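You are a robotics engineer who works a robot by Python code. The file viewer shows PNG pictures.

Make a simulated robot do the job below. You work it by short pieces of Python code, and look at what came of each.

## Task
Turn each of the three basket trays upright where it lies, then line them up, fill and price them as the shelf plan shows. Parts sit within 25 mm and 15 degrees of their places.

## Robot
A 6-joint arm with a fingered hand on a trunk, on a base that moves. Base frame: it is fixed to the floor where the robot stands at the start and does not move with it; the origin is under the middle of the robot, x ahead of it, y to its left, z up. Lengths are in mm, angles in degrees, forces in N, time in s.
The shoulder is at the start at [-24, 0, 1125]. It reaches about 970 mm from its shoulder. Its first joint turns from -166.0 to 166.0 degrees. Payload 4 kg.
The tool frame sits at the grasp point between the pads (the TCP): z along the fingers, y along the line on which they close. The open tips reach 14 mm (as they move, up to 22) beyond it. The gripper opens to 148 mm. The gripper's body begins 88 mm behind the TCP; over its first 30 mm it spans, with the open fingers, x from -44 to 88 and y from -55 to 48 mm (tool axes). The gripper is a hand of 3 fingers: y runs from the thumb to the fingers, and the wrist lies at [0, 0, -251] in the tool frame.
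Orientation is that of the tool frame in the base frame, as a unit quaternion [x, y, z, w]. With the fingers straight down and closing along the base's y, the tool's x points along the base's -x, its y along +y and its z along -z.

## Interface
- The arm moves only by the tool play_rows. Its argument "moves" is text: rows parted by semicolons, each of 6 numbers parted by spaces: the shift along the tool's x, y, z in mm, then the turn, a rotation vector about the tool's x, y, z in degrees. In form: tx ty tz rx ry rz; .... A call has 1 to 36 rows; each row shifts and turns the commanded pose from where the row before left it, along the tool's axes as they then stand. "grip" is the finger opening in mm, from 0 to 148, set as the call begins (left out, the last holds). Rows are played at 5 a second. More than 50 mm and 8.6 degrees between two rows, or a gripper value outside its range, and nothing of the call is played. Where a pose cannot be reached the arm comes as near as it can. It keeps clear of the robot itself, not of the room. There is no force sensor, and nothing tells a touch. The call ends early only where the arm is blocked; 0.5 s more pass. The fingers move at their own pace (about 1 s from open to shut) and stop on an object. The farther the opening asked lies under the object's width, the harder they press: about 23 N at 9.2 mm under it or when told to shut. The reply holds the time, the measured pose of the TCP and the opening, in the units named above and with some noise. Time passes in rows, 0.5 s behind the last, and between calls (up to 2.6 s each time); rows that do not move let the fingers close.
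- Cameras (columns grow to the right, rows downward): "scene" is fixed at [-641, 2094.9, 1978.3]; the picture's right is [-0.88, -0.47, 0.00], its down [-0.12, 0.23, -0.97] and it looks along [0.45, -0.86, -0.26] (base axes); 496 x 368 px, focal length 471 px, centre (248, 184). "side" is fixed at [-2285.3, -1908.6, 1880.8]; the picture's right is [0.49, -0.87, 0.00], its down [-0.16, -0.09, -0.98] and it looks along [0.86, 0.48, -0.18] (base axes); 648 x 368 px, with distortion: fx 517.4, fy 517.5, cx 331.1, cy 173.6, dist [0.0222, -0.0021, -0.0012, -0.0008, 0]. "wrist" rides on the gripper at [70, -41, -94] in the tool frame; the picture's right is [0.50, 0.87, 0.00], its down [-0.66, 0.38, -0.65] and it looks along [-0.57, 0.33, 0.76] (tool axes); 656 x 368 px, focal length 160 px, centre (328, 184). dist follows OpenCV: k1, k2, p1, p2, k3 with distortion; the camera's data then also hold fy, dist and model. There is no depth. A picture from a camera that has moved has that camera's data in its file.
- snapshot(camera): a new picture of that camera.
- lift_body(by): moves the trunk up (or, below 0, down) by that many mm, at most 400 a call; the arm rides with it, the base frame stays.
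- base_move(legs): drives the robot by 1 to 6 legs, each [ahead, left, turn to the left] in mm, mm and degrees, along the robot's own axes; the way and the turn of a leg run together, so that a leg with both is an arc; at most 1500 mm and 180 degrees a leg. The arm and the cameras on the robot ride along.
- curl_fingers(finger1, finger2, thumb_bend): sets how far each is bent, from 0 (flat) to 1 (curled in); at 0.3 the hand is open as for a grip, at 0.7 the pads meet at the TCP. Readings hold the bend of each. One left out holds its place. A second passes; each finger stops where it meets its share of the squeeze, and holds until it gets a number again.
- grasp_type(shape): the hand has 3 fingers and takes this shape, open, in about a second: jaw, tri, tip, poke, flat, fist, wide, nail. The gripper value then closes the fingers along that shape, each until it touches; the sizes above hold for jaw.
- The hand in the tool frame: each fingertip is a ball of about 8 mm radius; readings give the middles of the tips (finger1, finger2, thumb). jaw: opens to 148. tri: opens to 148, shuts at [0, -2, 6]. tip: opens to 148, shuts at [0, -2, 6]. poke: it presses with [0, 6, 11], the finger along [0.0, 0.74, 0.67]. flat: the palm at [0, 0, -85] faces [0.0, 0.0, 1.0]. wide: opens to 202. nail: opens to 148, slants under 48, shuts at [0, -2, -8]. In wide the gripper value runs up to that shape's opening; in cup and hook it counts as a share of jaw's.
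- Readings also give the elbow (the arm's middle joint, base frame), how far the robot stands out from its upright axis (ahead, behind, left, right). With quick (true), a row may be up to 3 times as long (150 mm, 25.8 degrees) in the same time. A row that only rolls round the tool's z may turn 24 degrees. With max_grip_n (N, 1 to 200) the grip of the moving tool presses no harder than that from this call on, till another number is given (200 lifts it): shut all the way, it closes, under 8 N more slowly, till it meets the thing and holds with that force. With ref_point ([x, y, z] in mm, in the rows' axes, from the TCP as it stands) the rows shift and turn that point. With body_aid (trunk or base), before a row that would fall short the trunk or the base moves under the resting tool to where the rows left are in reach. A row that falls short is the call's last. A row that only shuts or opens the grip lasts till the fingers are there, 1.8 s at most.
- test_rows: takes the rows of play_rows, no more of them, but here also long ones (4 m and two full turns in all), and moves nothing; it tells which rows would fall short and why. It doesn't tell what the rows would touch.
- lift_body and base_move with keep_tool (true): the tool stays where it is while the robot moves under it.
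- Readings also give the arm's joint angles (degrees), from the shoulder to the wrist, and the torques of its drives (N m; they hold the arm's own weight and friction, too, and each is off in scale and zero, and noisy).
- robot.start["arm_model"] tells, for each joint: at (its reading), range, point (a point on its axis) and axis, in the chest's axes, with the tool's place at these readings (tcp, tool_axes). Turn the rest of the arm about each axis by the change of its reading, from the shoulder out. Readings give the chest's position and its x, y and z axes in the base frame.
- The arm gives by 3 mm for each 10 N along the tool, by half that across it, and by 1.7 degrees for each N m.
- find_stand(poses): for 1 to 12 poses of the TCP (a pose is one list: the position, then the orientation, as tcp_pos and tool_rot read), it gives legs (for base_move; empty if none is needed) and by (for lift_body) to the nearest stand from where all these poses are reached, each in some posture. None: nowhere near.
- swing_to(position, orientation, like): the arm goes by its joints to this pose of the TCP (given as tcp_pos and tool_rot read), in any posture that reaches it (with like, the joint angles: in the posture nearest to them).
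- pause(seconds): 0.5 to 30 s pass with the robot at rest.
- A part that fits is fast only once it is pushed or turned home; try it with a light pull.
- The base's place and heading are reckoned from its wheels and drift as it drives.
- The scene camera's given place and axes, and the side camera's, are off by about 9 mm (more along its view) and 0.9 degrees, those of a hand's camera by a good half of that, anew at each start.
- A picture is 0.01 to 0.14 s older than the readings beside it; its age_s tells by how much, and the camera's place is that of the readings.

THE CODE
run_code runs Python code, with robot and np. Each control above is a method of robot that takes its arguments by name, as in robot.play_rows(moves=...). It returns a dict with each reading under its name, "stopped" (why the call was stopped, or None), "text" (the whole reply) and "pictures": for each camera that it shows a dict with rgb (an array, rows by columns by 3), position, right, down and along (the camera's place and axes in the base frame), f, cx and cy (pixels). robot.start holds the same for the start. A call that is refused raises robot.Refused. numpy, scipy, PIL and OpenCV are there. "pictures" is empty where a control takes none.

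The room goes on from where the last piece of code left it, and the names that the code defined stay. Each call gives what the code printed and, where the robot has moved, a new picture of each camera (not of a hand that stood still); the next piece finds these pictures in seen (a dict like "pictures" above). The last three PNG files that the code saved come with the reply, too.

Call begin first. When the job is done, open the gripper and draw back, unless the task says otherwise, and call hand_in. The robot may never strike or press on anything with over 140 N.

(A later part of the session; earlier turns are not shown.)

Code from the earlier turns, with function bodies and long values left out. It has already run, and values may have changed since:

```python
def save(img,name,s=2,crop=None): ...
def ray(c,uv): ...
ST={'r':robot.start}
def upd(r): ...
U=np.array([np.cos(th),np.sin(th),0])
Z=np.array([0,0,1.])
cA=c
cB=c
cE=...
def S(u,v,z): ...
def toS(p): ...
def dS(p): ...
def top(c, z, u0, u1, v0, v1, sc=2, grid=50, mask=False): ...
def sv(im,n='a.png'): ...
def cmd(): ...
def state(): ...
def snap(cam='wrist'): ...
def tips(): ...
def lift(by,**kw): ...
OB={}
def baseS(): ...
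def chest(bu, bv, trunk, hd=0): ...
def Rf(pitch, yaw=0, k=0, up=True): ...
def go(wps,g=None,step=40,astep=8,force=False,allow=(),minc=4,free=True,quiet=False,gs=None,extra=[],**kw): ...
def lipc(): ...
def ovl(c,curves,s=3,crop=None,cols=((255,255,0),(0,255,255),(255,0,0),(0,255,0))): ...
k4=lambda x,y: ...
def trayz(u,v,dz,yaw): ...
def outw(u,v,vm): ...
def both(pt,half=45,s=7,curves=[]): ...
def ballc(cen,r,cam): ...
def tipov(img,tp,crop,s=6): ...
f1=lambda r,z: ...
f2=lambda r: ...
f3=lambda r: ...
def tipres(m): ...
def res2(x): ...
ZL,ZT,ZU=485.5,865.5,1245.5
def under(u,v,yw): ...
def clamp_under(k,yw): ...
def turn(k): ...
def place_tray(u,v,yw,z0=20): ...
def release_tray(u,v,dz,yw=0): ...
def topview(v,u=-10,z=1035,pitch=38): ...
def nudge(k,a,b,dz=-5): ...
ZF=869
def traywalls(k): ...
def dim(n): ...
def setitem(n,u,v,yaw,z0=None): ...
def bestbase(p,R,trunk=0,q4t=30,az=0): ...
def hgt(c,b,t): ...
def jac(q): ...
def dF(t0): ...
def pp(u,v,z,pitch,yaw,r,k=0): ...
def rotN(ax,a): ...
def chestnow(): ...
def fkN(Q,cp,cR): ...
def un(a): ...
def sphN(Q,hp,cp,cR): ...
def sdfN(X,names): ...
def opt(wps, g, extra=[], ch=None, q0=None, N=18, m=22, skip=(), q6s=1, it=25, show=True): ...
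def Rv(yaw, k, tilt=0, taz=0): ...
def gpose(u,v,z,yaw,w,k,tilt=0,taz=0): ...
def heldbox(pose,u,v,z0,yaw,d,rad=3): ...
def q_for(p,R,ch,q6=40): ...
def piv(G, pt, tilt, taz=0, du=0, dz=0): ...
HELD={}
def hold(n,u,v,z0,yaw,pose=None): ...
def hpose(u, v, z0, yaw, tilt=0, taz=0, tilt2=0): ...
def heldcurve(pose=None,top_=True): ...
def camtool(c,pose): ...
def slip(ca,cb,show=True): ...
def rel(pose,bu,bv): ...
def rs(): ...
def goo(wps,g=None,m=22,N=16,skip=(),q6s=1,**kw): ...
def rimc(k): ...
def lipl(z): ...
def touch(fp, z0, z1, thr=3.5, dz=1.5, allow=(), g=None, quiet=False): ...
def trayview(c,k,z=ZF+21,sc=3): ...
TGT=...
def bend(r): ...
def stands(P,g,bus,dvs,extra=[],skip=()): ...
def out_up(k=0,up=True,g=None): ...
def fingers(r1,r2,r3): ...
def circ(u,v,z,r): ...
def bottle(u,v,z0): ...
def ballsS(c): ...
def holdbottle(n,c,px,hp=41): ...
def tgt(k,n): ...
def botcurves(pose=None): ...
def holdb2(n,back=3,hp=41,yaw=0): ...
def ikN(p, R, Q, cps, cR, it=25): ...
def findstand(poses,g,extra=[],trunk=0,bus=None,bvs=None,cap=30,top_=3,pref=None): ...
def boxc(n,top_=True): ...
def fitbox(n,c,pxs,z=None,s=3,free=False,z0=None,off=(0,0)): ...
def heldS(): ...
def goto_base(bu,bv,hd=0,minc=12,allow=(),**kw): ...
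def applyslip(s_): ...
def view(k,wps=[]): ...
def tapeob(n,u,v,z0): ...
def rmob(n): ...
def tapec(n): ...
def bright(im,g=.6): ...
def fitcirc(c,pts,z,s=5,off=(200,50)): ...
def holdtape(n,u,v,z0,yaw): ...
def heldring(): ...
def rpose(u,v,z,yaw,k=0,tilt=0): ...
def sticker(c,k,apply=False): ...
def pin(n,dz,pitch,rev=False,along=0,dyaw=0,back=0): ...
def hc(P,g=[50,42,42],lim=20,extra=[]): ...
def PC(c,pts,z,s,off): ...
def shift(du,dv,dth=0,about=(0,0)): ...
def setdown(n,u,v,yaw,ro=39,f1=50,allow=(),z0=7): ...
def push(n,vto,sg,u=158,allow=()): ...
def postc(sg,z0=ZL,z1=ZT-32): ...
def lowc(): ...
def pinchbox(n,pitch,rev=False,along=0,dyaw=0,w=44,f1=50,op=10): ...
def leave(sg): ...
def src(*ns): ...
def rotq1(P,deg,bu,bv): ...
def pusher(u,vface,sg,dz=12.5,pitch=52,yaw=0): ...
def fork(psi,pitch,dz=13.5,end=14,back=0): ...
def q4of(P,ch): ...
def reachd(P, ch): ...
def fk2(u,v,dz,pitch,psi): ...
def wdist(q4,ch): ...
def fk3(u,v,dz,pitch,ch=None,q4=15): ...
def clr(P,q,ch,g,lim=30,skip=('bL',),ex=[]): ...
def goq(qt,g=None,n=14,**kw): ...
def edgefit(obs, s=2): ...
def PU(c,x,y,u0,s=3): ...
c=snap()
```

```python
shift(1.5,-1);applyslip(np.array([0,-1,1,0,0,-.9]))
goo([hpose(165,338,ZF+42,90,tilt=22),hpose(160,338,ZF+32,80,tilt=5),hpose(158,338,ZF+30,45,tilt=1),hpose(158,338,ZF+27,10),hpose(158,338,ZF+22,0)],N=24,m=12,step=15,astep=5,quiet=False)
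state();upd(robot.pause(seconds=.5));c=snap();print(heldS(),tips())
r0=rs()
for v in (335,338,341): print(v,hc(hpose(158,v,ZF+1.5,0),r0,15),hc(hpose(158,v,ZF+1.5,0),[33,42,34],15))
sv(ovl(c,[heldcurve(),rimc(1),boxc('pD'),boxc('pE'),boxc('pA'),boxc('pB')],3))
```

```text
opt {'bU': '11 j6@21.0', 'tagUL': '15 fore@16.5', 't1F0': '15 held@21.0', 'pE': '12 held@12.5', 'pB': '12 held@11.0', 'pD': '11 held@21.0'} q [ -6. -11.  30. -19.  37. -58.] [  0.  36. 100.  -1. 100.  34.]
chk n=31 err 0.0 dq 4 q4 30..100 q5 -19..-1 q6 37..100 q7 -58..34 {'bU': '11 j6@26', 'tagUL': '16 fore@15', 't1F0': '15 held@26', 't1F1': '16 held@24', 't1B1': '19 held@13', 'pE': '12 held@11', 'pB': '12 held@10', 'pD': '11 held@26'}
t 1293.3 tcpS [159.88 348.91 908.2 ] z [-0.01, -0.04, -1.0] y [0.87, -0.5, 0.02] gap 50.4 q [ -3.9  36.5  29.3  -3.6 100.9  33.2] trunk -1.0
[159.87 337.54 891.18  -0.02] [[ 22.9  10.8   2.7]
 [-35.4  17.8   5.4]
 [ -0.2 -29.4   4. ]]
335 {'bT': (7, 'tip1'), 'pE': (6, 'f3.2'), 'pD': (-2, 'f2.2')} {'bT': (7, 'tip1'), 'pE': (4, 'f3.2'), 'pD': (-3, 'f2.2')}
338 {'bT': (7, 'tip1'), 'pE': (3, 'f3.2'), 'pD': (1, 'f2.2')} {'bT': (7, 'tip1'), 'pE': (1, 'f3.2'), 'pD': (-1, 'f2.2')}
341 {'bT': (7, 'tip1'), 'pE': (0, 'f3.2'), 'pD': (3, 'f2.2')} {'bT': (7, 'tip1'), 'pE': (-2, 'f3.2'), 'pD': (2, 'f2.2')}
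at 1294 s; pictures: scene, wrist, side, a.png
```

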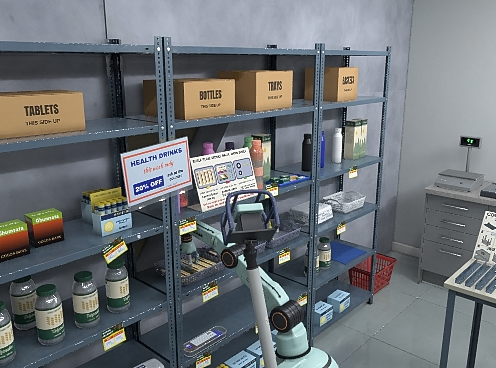

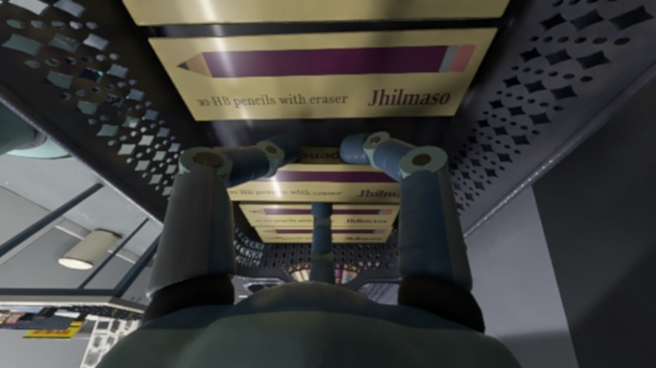

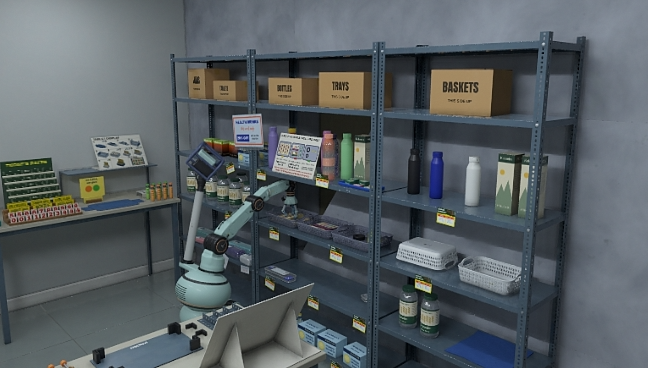

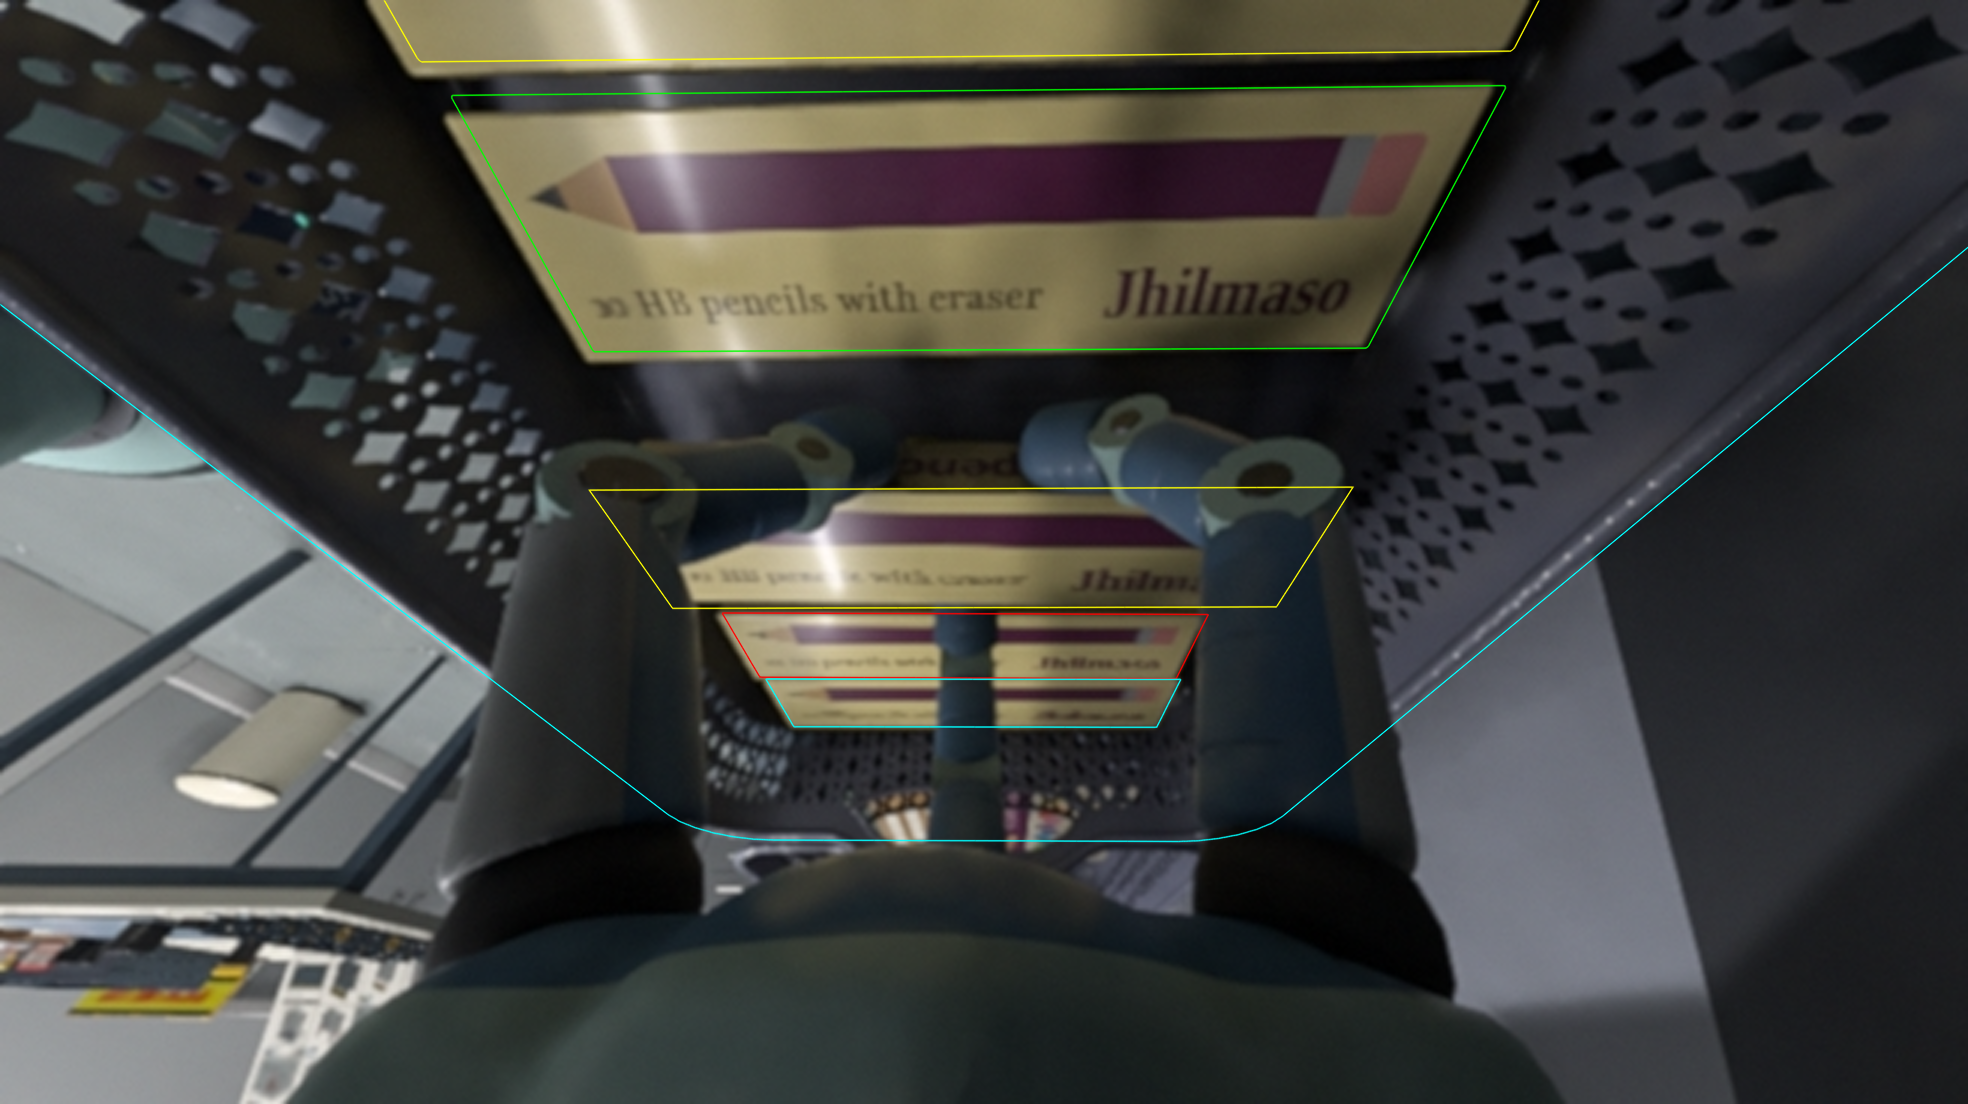

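```python
al=('pE','pD')
go([hpose(158,339.5,ZF+12,0)],extra=HELD['ex'],step=6,quiet=True,allow=al)
z=touch(lambda z:hpose(158,339.5,z,0),ZF+8,ZF-4,thr=2.5,allow=al)
E=hpose(158,339.5,z+1.5,0);go([E],quiet=True,free=False,allow=('bT',)+al)
fingers(35,42,36);print(tips());HELD.clear();setitem('pC',158,339.5,0,ZF+1.5)
go([(E[0]+24*Z,E[1])],step=6,allow=('pC','bT')+al)
upd(robot.pause(seconds=.5));c=snap()
sv(ovl(c,[boxc('pC'),rimc(1),boxc('pD'),boxc('pE')],3))
```

```text
touch [(875.5, -0.1), (874.0, -0.4), (872.5, -0.4), (871.0, 2.0), (869.5, 5.1)]
[[ 29.8  16.8   5.6]
 [-37.9  22.    6.4]
 [ -0.5 -34.5   6.6]]
chk n=4 err 0.0 dq 3 q4 28..38 q5 -4..-4 q6 94..102 q7 34..34 {'bT': '13 tip1@0', 'bU': '12 j6@3', 'pE': '2 f1.2@0', 'pD': '4 f2.2@0', 'pC': '-1 tip1@0'}
at 1302 s; pictures: scene, wrist, side, a.png
```

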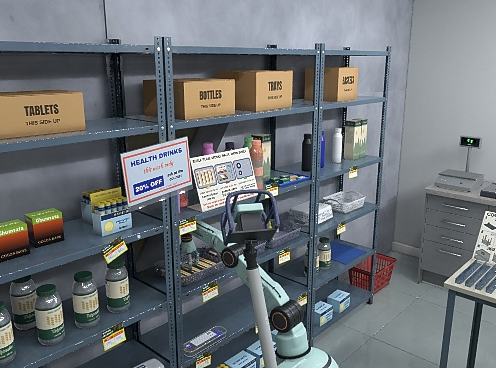

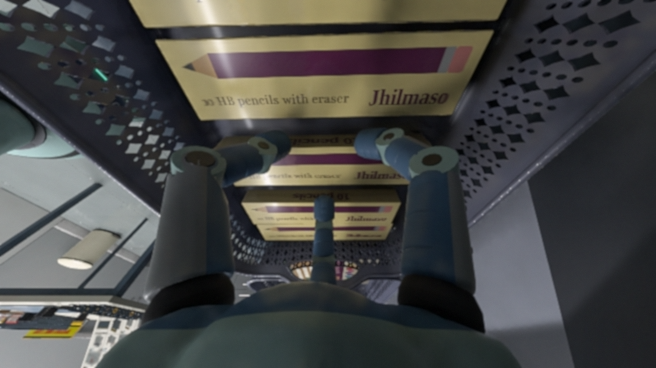

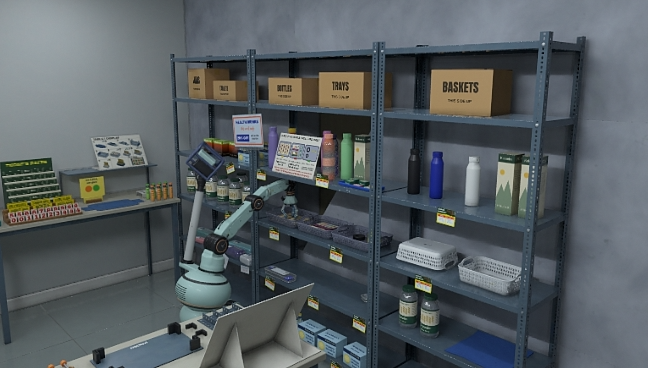

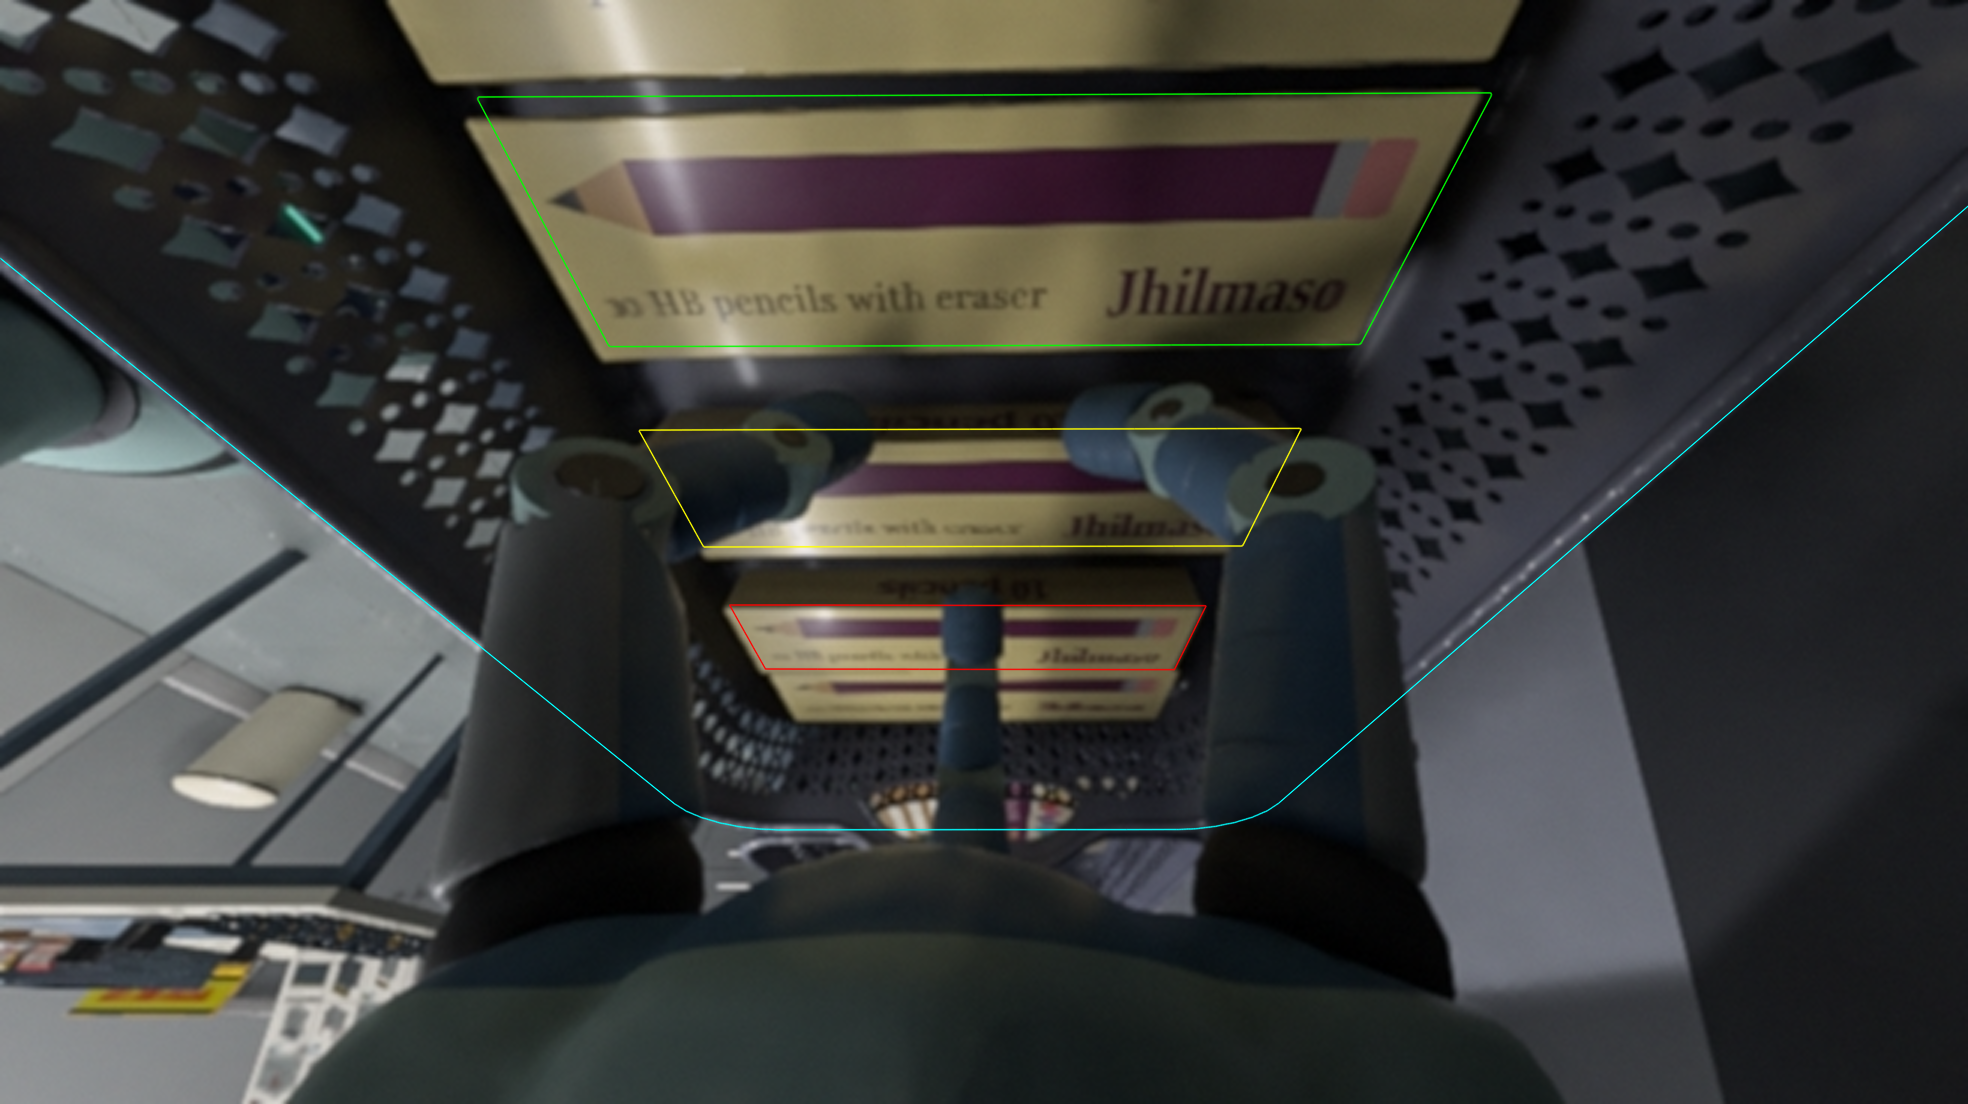

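```python
c=view(1,[gpose(150,337,ZF+48,-50,44,1,tilt=15),(S(95,337,975),Rf(55,0,0,True))])
state()
sv(trayview(c,1))
print(TGT)
```

```text
opt {'bU': '11 j6@1.0', 't1B2': '15 tip2@3.5', 'pE': '11 tip3@1.0', 'pC': '7 tip3@0.5'} q [ -6. -21.  29. -19.  34.  -0.] [ -3.  36. 108.  -4. 101. 127.]
t 1310.6 tcpS [  29.18  337.75 1019.5 ] z [0.71, 0.0, -0.71] y [-0.35, -0.87, -0.35] gap 147.2 q [ -3.6 -21.5 108.7  -5.7  33.9 126.6] trunk -1.0
{1: {'p-2': (0, -112, 45, 180), 'p-1': (0, -56, 45, 180), 'p0': (0, 0, 45, 180), 'p1': (0, 56, 45, 180), 'p2': (0, 112, 45, 180)}, 2: {'pastel': (52, 49.5, 153, 87), 'pens': (-53, 49.5, 148, 73), 'c1': (65, -91, 55, 40), 'c2': (0, -91, 55, 40), 'c3': (-65, -91, 55, 40)}, 3: {'tapeW': (50, 70, 76, 76), 'tapeS': (-50, 70, 58, 58), 'g1': (43, -35, 28, 28), 'g2': (43, -106, 28, 28)}}
at 1311 s; pictures: scene, wrist, side, a.png
```

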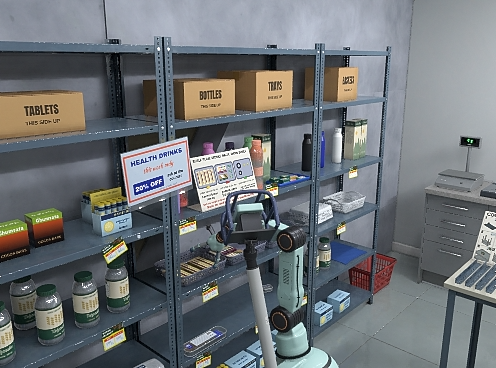

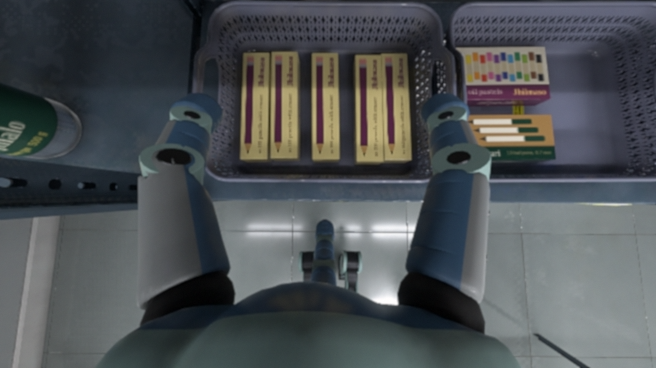

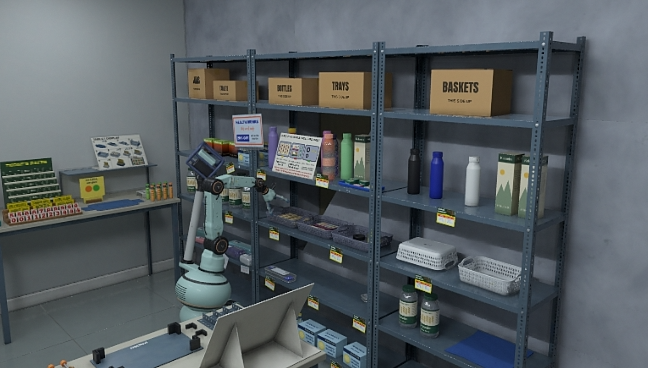

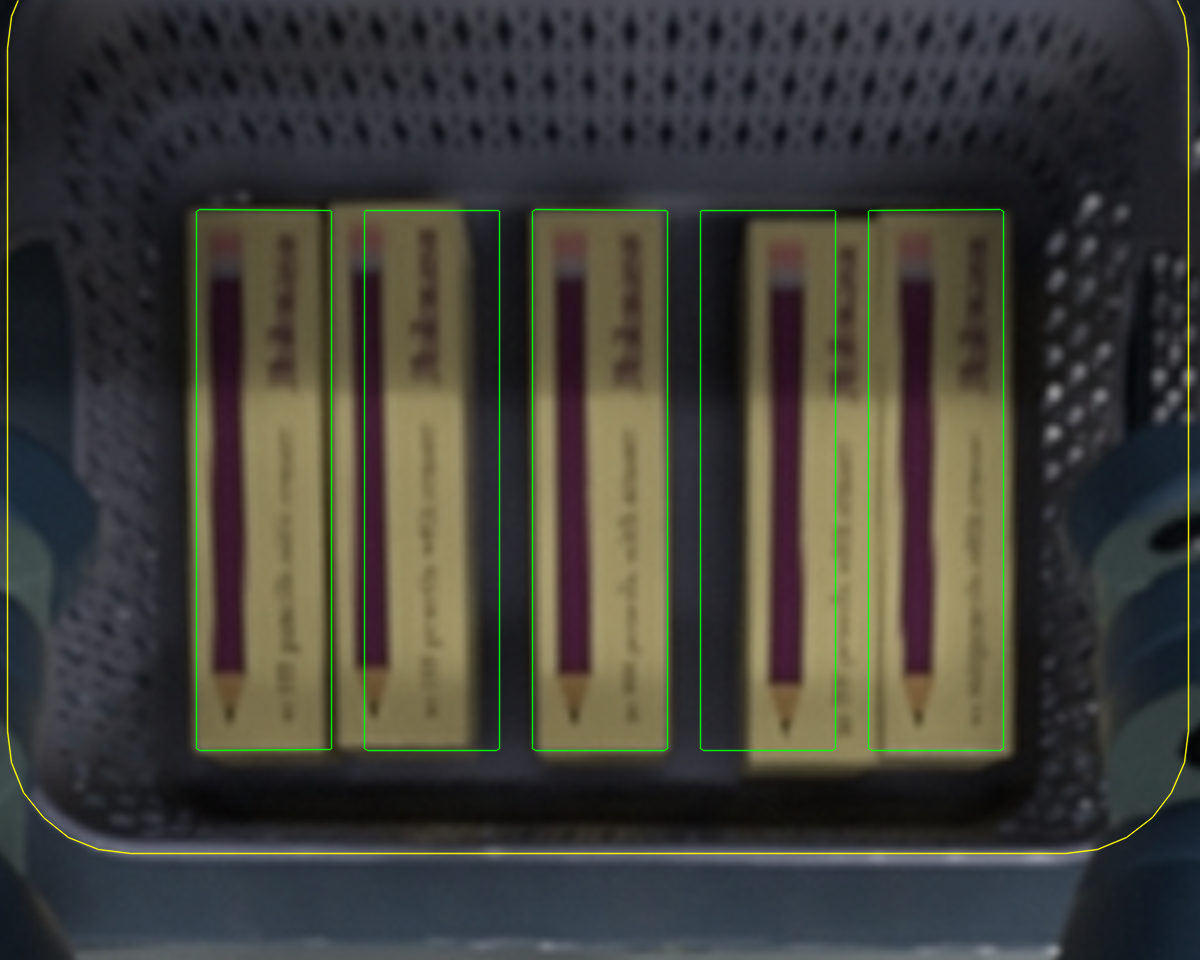

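```python
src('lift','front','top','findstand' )
for n in ('plan','sign','flask','green','orange','tagUL','tagUR','b4','bU'): print(n,OB[n])
goo([(S(-60,337,1040),Rf(40,0,1,False))],N=6)
goto_base(-700,200)
state()
```

```text
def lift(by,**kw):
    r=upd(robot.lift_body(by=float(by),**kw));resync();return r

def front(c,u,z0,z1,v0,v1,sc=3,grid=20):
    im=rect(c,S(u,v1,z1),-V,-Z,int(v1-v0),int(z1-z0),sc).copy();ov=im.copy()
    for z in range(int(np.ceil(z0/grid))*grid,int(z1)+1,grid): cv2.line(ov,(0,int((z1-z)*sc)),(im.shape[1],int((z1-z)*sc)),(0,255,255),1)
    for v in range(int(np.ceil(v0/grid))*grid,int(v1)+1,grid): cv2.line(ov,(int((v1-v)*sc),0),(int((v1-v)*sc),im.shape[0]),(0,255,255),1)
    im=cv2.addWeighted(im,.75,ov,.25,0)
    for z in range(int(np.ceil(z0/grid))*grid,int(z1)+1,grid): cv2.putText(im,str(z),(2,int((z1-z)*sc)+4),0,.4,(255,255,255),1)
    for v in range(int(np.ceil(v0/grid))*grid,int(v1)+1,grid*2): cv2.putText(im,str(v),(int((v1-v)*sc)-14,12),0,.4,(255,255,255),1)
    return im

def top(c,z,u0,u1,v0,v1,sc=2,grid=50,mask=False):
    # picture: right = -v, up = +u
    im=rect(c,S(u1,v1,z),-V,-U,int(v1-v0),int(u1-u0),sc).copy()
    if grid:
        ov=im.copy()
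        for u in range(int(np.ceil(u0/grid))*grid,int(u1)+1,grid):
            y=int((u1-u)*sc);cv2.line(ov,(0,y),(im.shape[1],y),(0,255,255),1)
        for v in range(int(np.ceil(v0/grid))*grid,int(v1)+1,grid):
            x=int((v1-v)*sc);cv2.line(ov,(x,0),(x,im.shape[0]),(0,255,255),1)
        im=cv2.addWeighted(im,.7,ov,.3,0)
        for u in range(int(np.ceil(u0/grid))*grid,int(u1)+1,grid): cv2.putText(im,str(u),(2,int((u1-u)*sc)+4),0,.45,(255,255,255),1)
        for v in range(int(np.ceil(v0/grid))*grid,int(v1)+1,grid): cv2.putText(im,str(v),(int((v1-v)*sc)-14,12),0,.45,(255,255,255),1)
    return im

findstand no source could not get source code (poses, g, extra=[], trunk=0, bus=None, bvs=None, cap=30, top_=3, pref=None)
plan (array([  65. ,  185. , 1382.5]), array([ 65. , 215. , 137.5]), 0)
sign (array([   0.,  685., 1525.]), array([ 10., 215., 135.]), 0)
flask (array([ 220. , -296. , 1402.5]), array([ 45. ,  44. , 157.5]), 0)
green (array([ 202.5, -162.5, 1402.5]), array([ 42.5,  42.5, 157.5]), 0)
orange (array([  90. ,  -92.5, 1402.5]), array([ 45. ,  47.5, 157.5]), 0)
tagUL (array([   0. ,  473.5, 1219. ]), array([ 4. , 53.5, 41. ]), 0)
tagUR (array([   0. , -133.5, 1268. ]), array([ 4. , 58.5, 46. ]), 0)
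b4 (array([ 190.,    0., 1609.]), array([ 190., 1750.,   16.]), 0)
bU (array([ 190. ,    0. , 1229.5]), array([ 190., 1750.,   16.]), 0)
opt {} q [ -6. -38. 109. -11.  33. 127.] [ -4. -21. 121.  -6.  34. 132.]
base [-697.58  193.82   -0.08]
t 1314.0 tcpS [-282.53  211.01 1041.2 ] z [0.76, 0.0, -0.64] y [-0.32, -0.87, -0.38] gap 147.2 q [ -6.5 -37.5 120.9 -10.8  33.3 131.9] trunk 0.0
at 1314 s; pictures: scene, wrist, side
```

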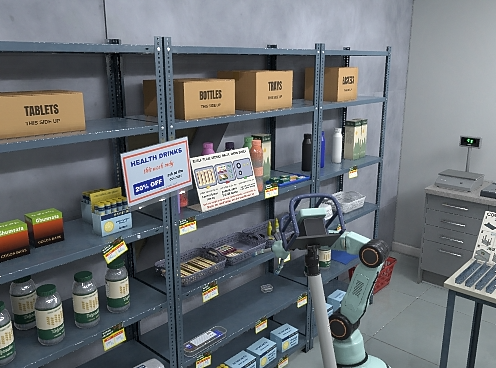

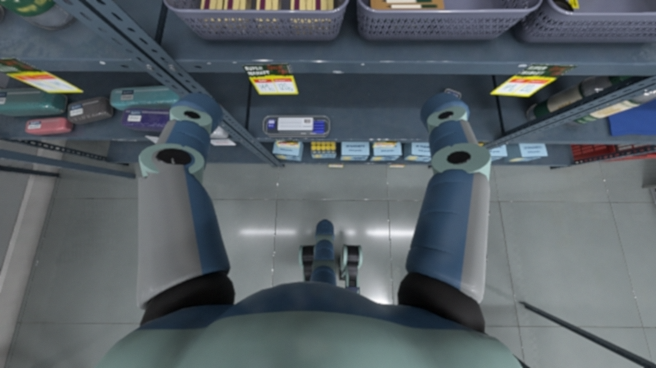

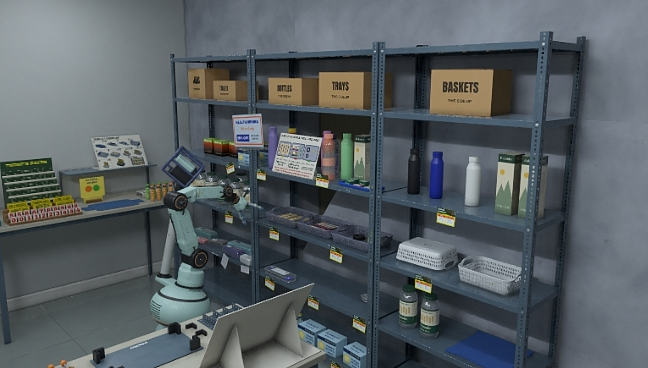

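```python
import os
for k,v in list(globals().items()):
    if isinstance(v,dict) and 'rgb' in v and 'position' in v: 
        p=toS(np.array(v['position']))
        if p[2]>1150: print(k,p.round(),dS(np.array(v['along'])).round(2))
    elif isinstance(v,(list,tuple)) and v and isinstance(v[0],dict) and 'rgb' in v[0]: print(k,'list',len(v),[toS(np.array(x['position'])).round().tolist() for x in v][:12])
    elif isinstance(v,dict) and v and all(isinstance(x,dict) and 'rgb' in x for x in v.values()): print(k,'dict',{a:toS(np.array(x['position'])).round().tolist() for a,x in v.items()})
print(os.listdir('.'))
```

```text
seen dict {'scene': [-1778.0, 1792.0, 1978.0], 'wrist': [-301.0, 212.0, 1163.0], 'side': [-1974.0, -2532.0, 1881.0]}
S0 [-1778.  1792.  1978.] [ 0.71 -0.65 -0.26]
D0 [-1974. -2532.  1881.] [ 0.64  0.74 -0.18]
PICS list 244 [[-150.0, 204.0, 1447.0], [-136.0, 202.0, 1376.0], [-141.0, 201.0, 1347.0], [-135.0, 201.0, 1428.0], [13.0, -270.0, 1468.0], [-58.0, -314.0, 1414.0], [-76.0, -319.0, 1340.0], [-94.0, -256.0, 1092.0], [-174.0, -259.0, 1091.0], [-183.0, -131.0, 1089.0], [-106.0, -92.0, 1069.0], [-118.0, 57.0, 1065.0]]
cA [-150.  204. 1447.] [ 0.86  0.06 -0.51]
cB [-136.  202. 1376.] [ 0.85  0.07 -0.51]
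cC [-141.  201. 1347.] [ 0.87  0.07 -0.49]
cD [-135.  201. 1428.] [ 0.86  0.07 -0.51]
cE [  13. -270. 1468.] [ 0.32 -0.08 -0.94]
cF [ -58. -314. 1414.] [ 0.32 -0.09 -0.94]
LV list 9 [[-72.0, -91.0, 722.0], [-58.0, -256.0, 718.0], [-34.0, -199.0, 713.0], [-68.0, 3.0, 701.0], [-115.0, 98.0, 655.0], [-93.0, 72.0, 696.0], [-87.0, 167.0, 720.0], [-98.0, 342.0, 721.0], [-99.0, 274.0, 709.0]]
views list 21 [[-72.0, -91.0, 722.0], [-58.0, -256.0, 718.0], [-34.0, -199.0, 713.0], [-68.0, 3.0, 701.0], [-115.0, 98.0, 655.0], [-93.0, 72.0, 696.0], [-87.0, 167.0, 720.0], [-98.0, 342.0, 721.0], [-99.0, 274.0, 709.0], [-156.0, 51.0, 771.0], [-157.0, 54.0, 1047.0], [-138.0, 372.0, 1069.0]]
FP dict {148: [-169.0, 117.0, 1071.0], 120: [-169.0, 117.0, 1071.0], 100: [-169.0, 117.0, 1071.0], 80: [-169.0, 117.0, 1071.0], 60: [-169.0, 117.0, 1071.0], 40: [-169.0, 117.0, 1071.0], 20: [-169.0, 117.0, 1071.0], 0: [-169.0, 117.0, 1071.0], ('nail', 100): [-169.0, 117.0, 1071.0], ('nail', 48): [-169.0, 117.0, 1071.0], ('nail', 30): [-169.0, 117.0, 1071.0], ('nail', 0): [-169.0, 117.0, 1071.0], ('tip', 100): [-169.0, 117.0, 1071.0], ('tip', 48): [-169.0, 117.0, 1071.0], ('tip', 30): [-169.0, 117.0, 1071.0], ('tip', 0): [-169.0, 117.0, 1071.0], ('tri', 100): [-169.0, 117.0, 1071.0], ('tri', 48): [-169.0, 117.0, 1071.0], ('tri', 30): [-169.0, 117.0, 1071.0], ('tri', 0): [-169.0, 117.0, 1071.0]}
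CUR dict {0.6: [-252.0, -46.0, 947.0], 0.7: [-252.0, -46.0, 947.0], 0.75: [-252.0, -46.0, 947.0], 0.8: [-252.0, -46.0, 947.0], 0.85: [-252.0, -46.0, 947.0], 0.9: [-252.0, -46.0, 947.0], 1.0: [-252.0, -46.0, 947.0]}
['now.json', '.link', '.new', 'a.png', '.mark', 'c.png', '.shown', 'printed.txt', 'pics', 'b.png']
at 1314 s; pictures: none, as the robot has not moved
```

```python
save(cA,'a.png',4,(130,0,530,260));save(cE,'b.png',3)
save(cB,'c.png',4,(130,0,530,260))
```

```text
at 1314 s; pictures: a.png, b.png, c.png
```

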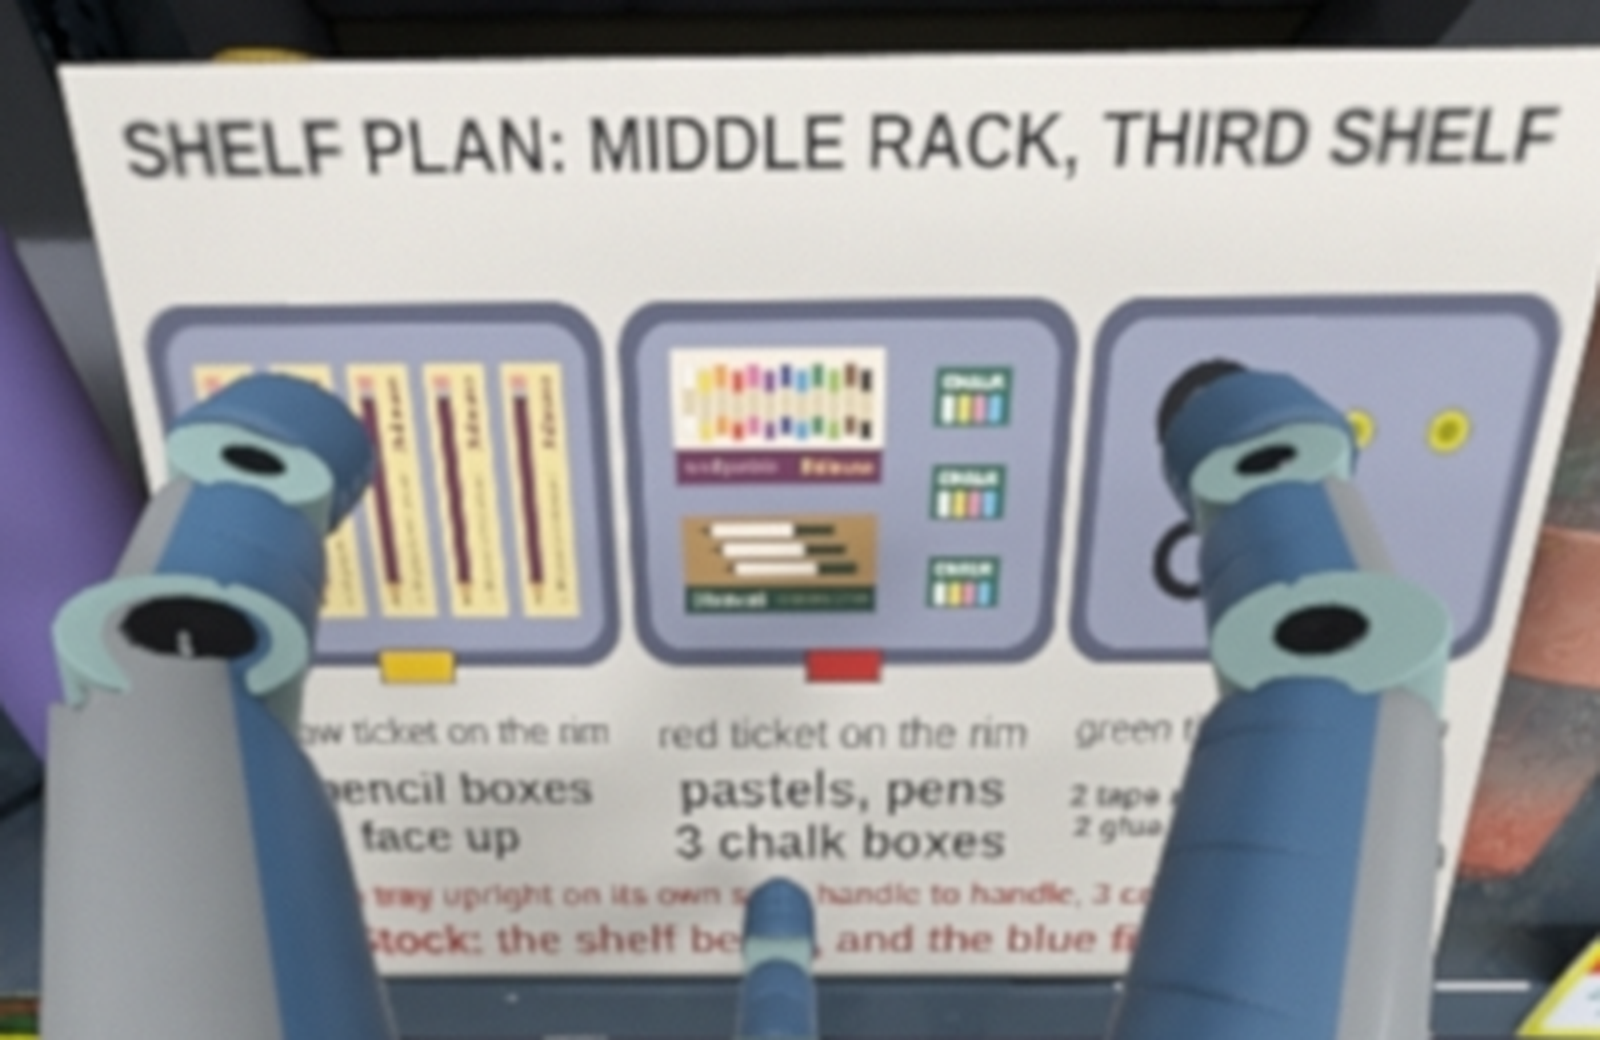

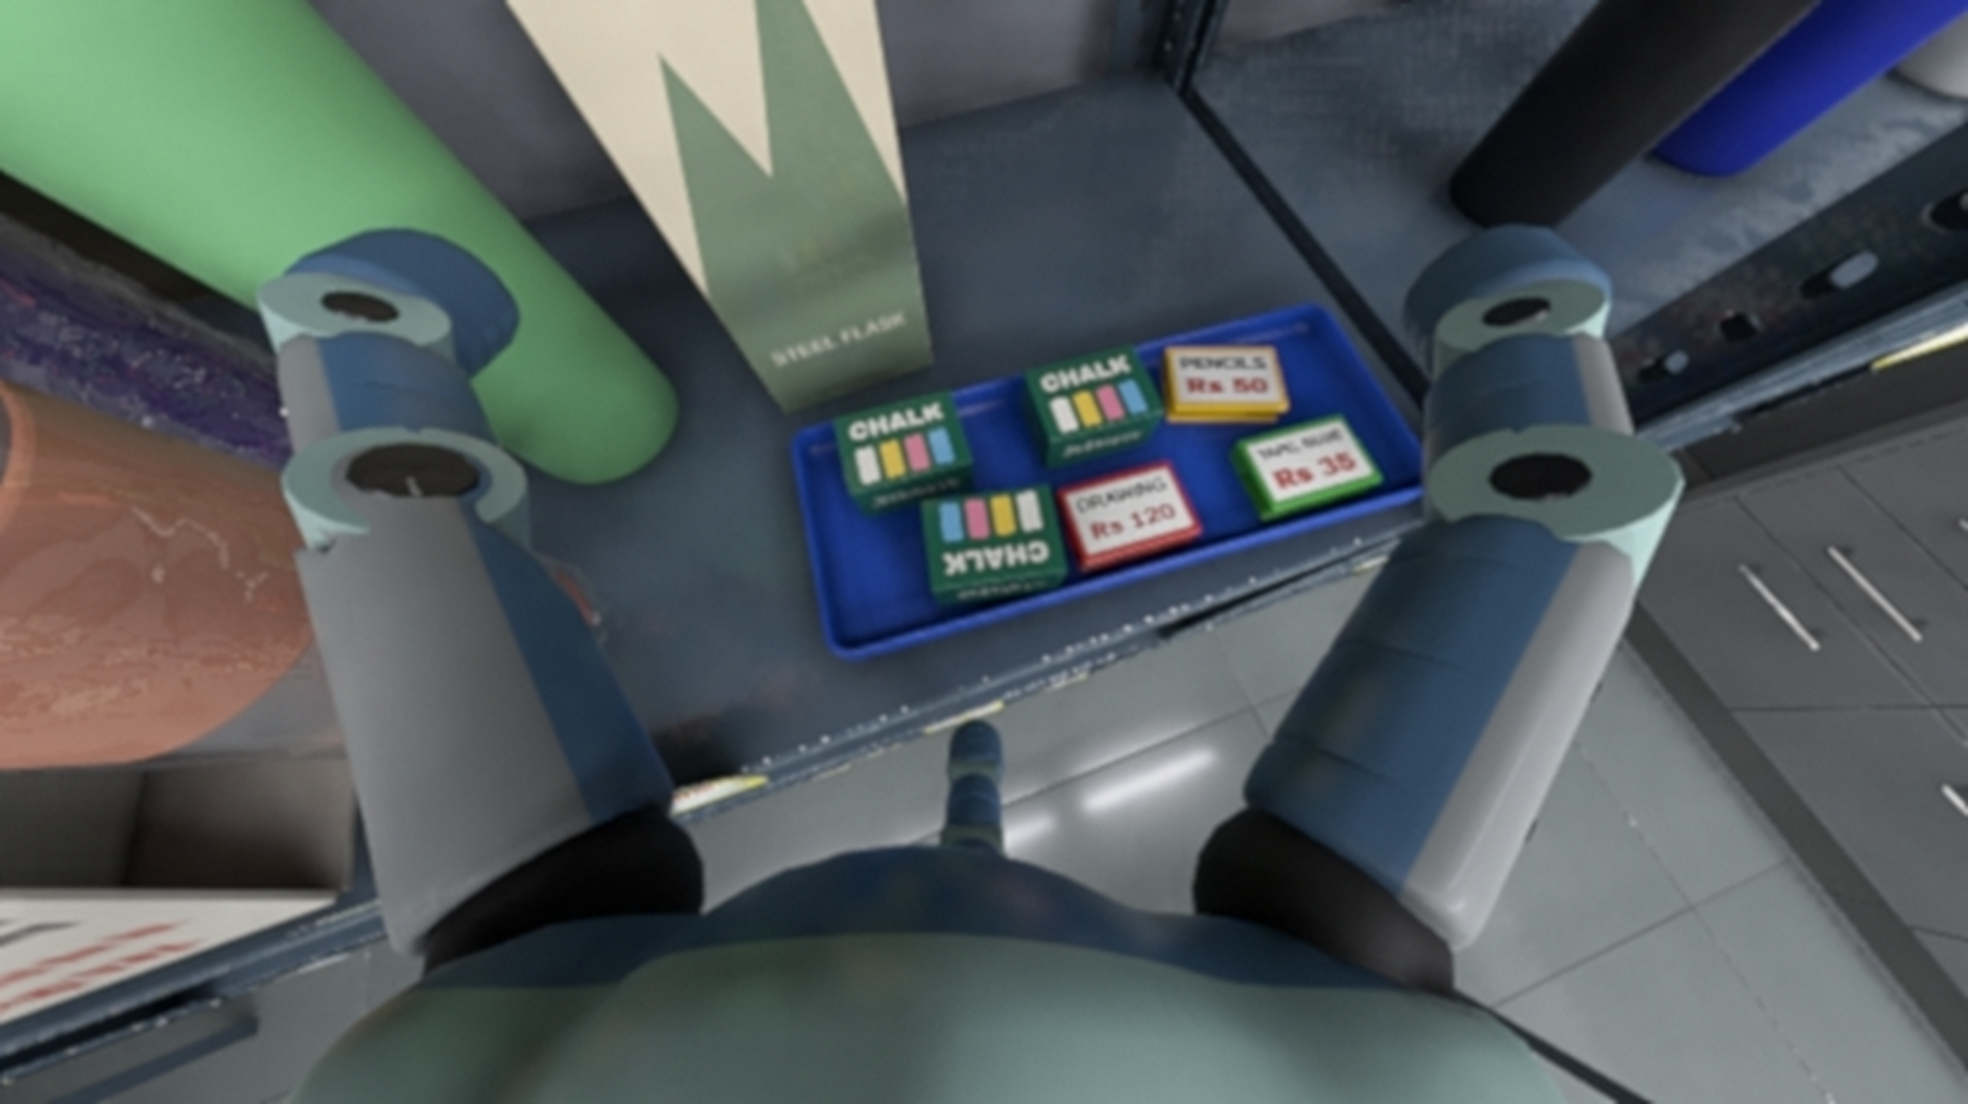

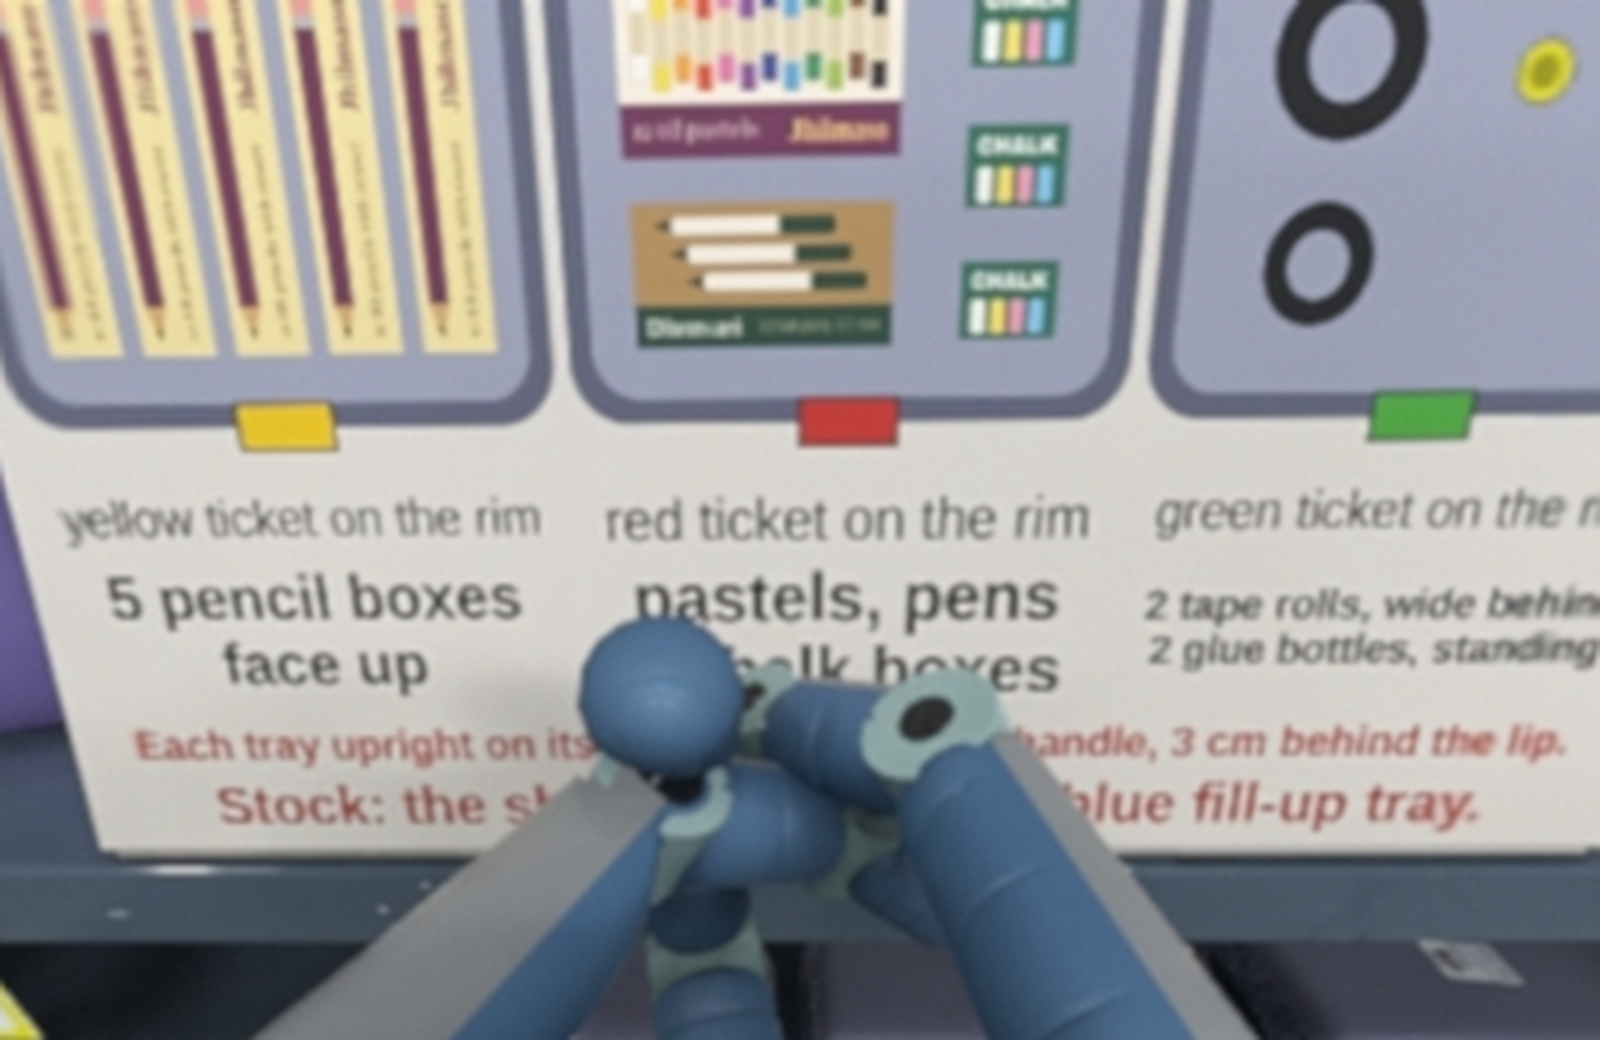

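```python
OB['blue']=(np.array([88,-403,1262.]),np.array([62,152,17.]),0)
goo([(S(-170,200,1080),Rf(40,0,1,False))],N=5)
lift(300);state()
goto_base(-690,-200);goto_base(-580,-330)
state()
goo([(S(-30,-385,1385),Rf(42,0,1,False))],N=8,m=30)
upd(robot.pause(seconds=.5));c1=snap();state()
sv(ovl(c1,[lipl(ZU),postc(-1,ZU,1590)],3));sv(top(c1,1276,-20,200,-580,-220,4,20),'b.png')
```

```text
opt {} q [ -6. -37. 100.  -9.  33. 121.] [ -1. -20. 121.  -1.  36. 130.]
t 1320.1 tcpS [-169.95  200.7  1378.7 ] z [0.77, 0.0, -0.64] y [-0.32, -0.87, -0.38] gap 147.2 q [ -0.9 -11.3 100.2  -1.4  35.6 121.6] trunk -300.0
base [-690.19 -197.76   -0.18]
base [-579.97 -335.12   -0.28]
t 1326.3 tcpS [ -57.05 -336.41 1379.4 ] z [0.77, -0.01, -0.64] y [-0.33, -0.86, -0.38] gap 147.2 q [ -0.9 -11.3 100.   -1.4  35.6 121.6] trunk -300.0
opt {} q [ -1. -11.  92.  -2.  36. 107.] [  8.  -6. 100.  10.  41. 122.]
t 1328.8 tcpS [ -29.64 -383.52 1384.6 ] z [0.75, -0.0, -0.67] y [-0.33, -0.87, -0.37] gap 147.2 q [  7.4  -5.7  92.3   9.7  40.3 107.5] trunk -300.0
at 1329 s; pictures: scene, wrist, side, a.png, b.png
```

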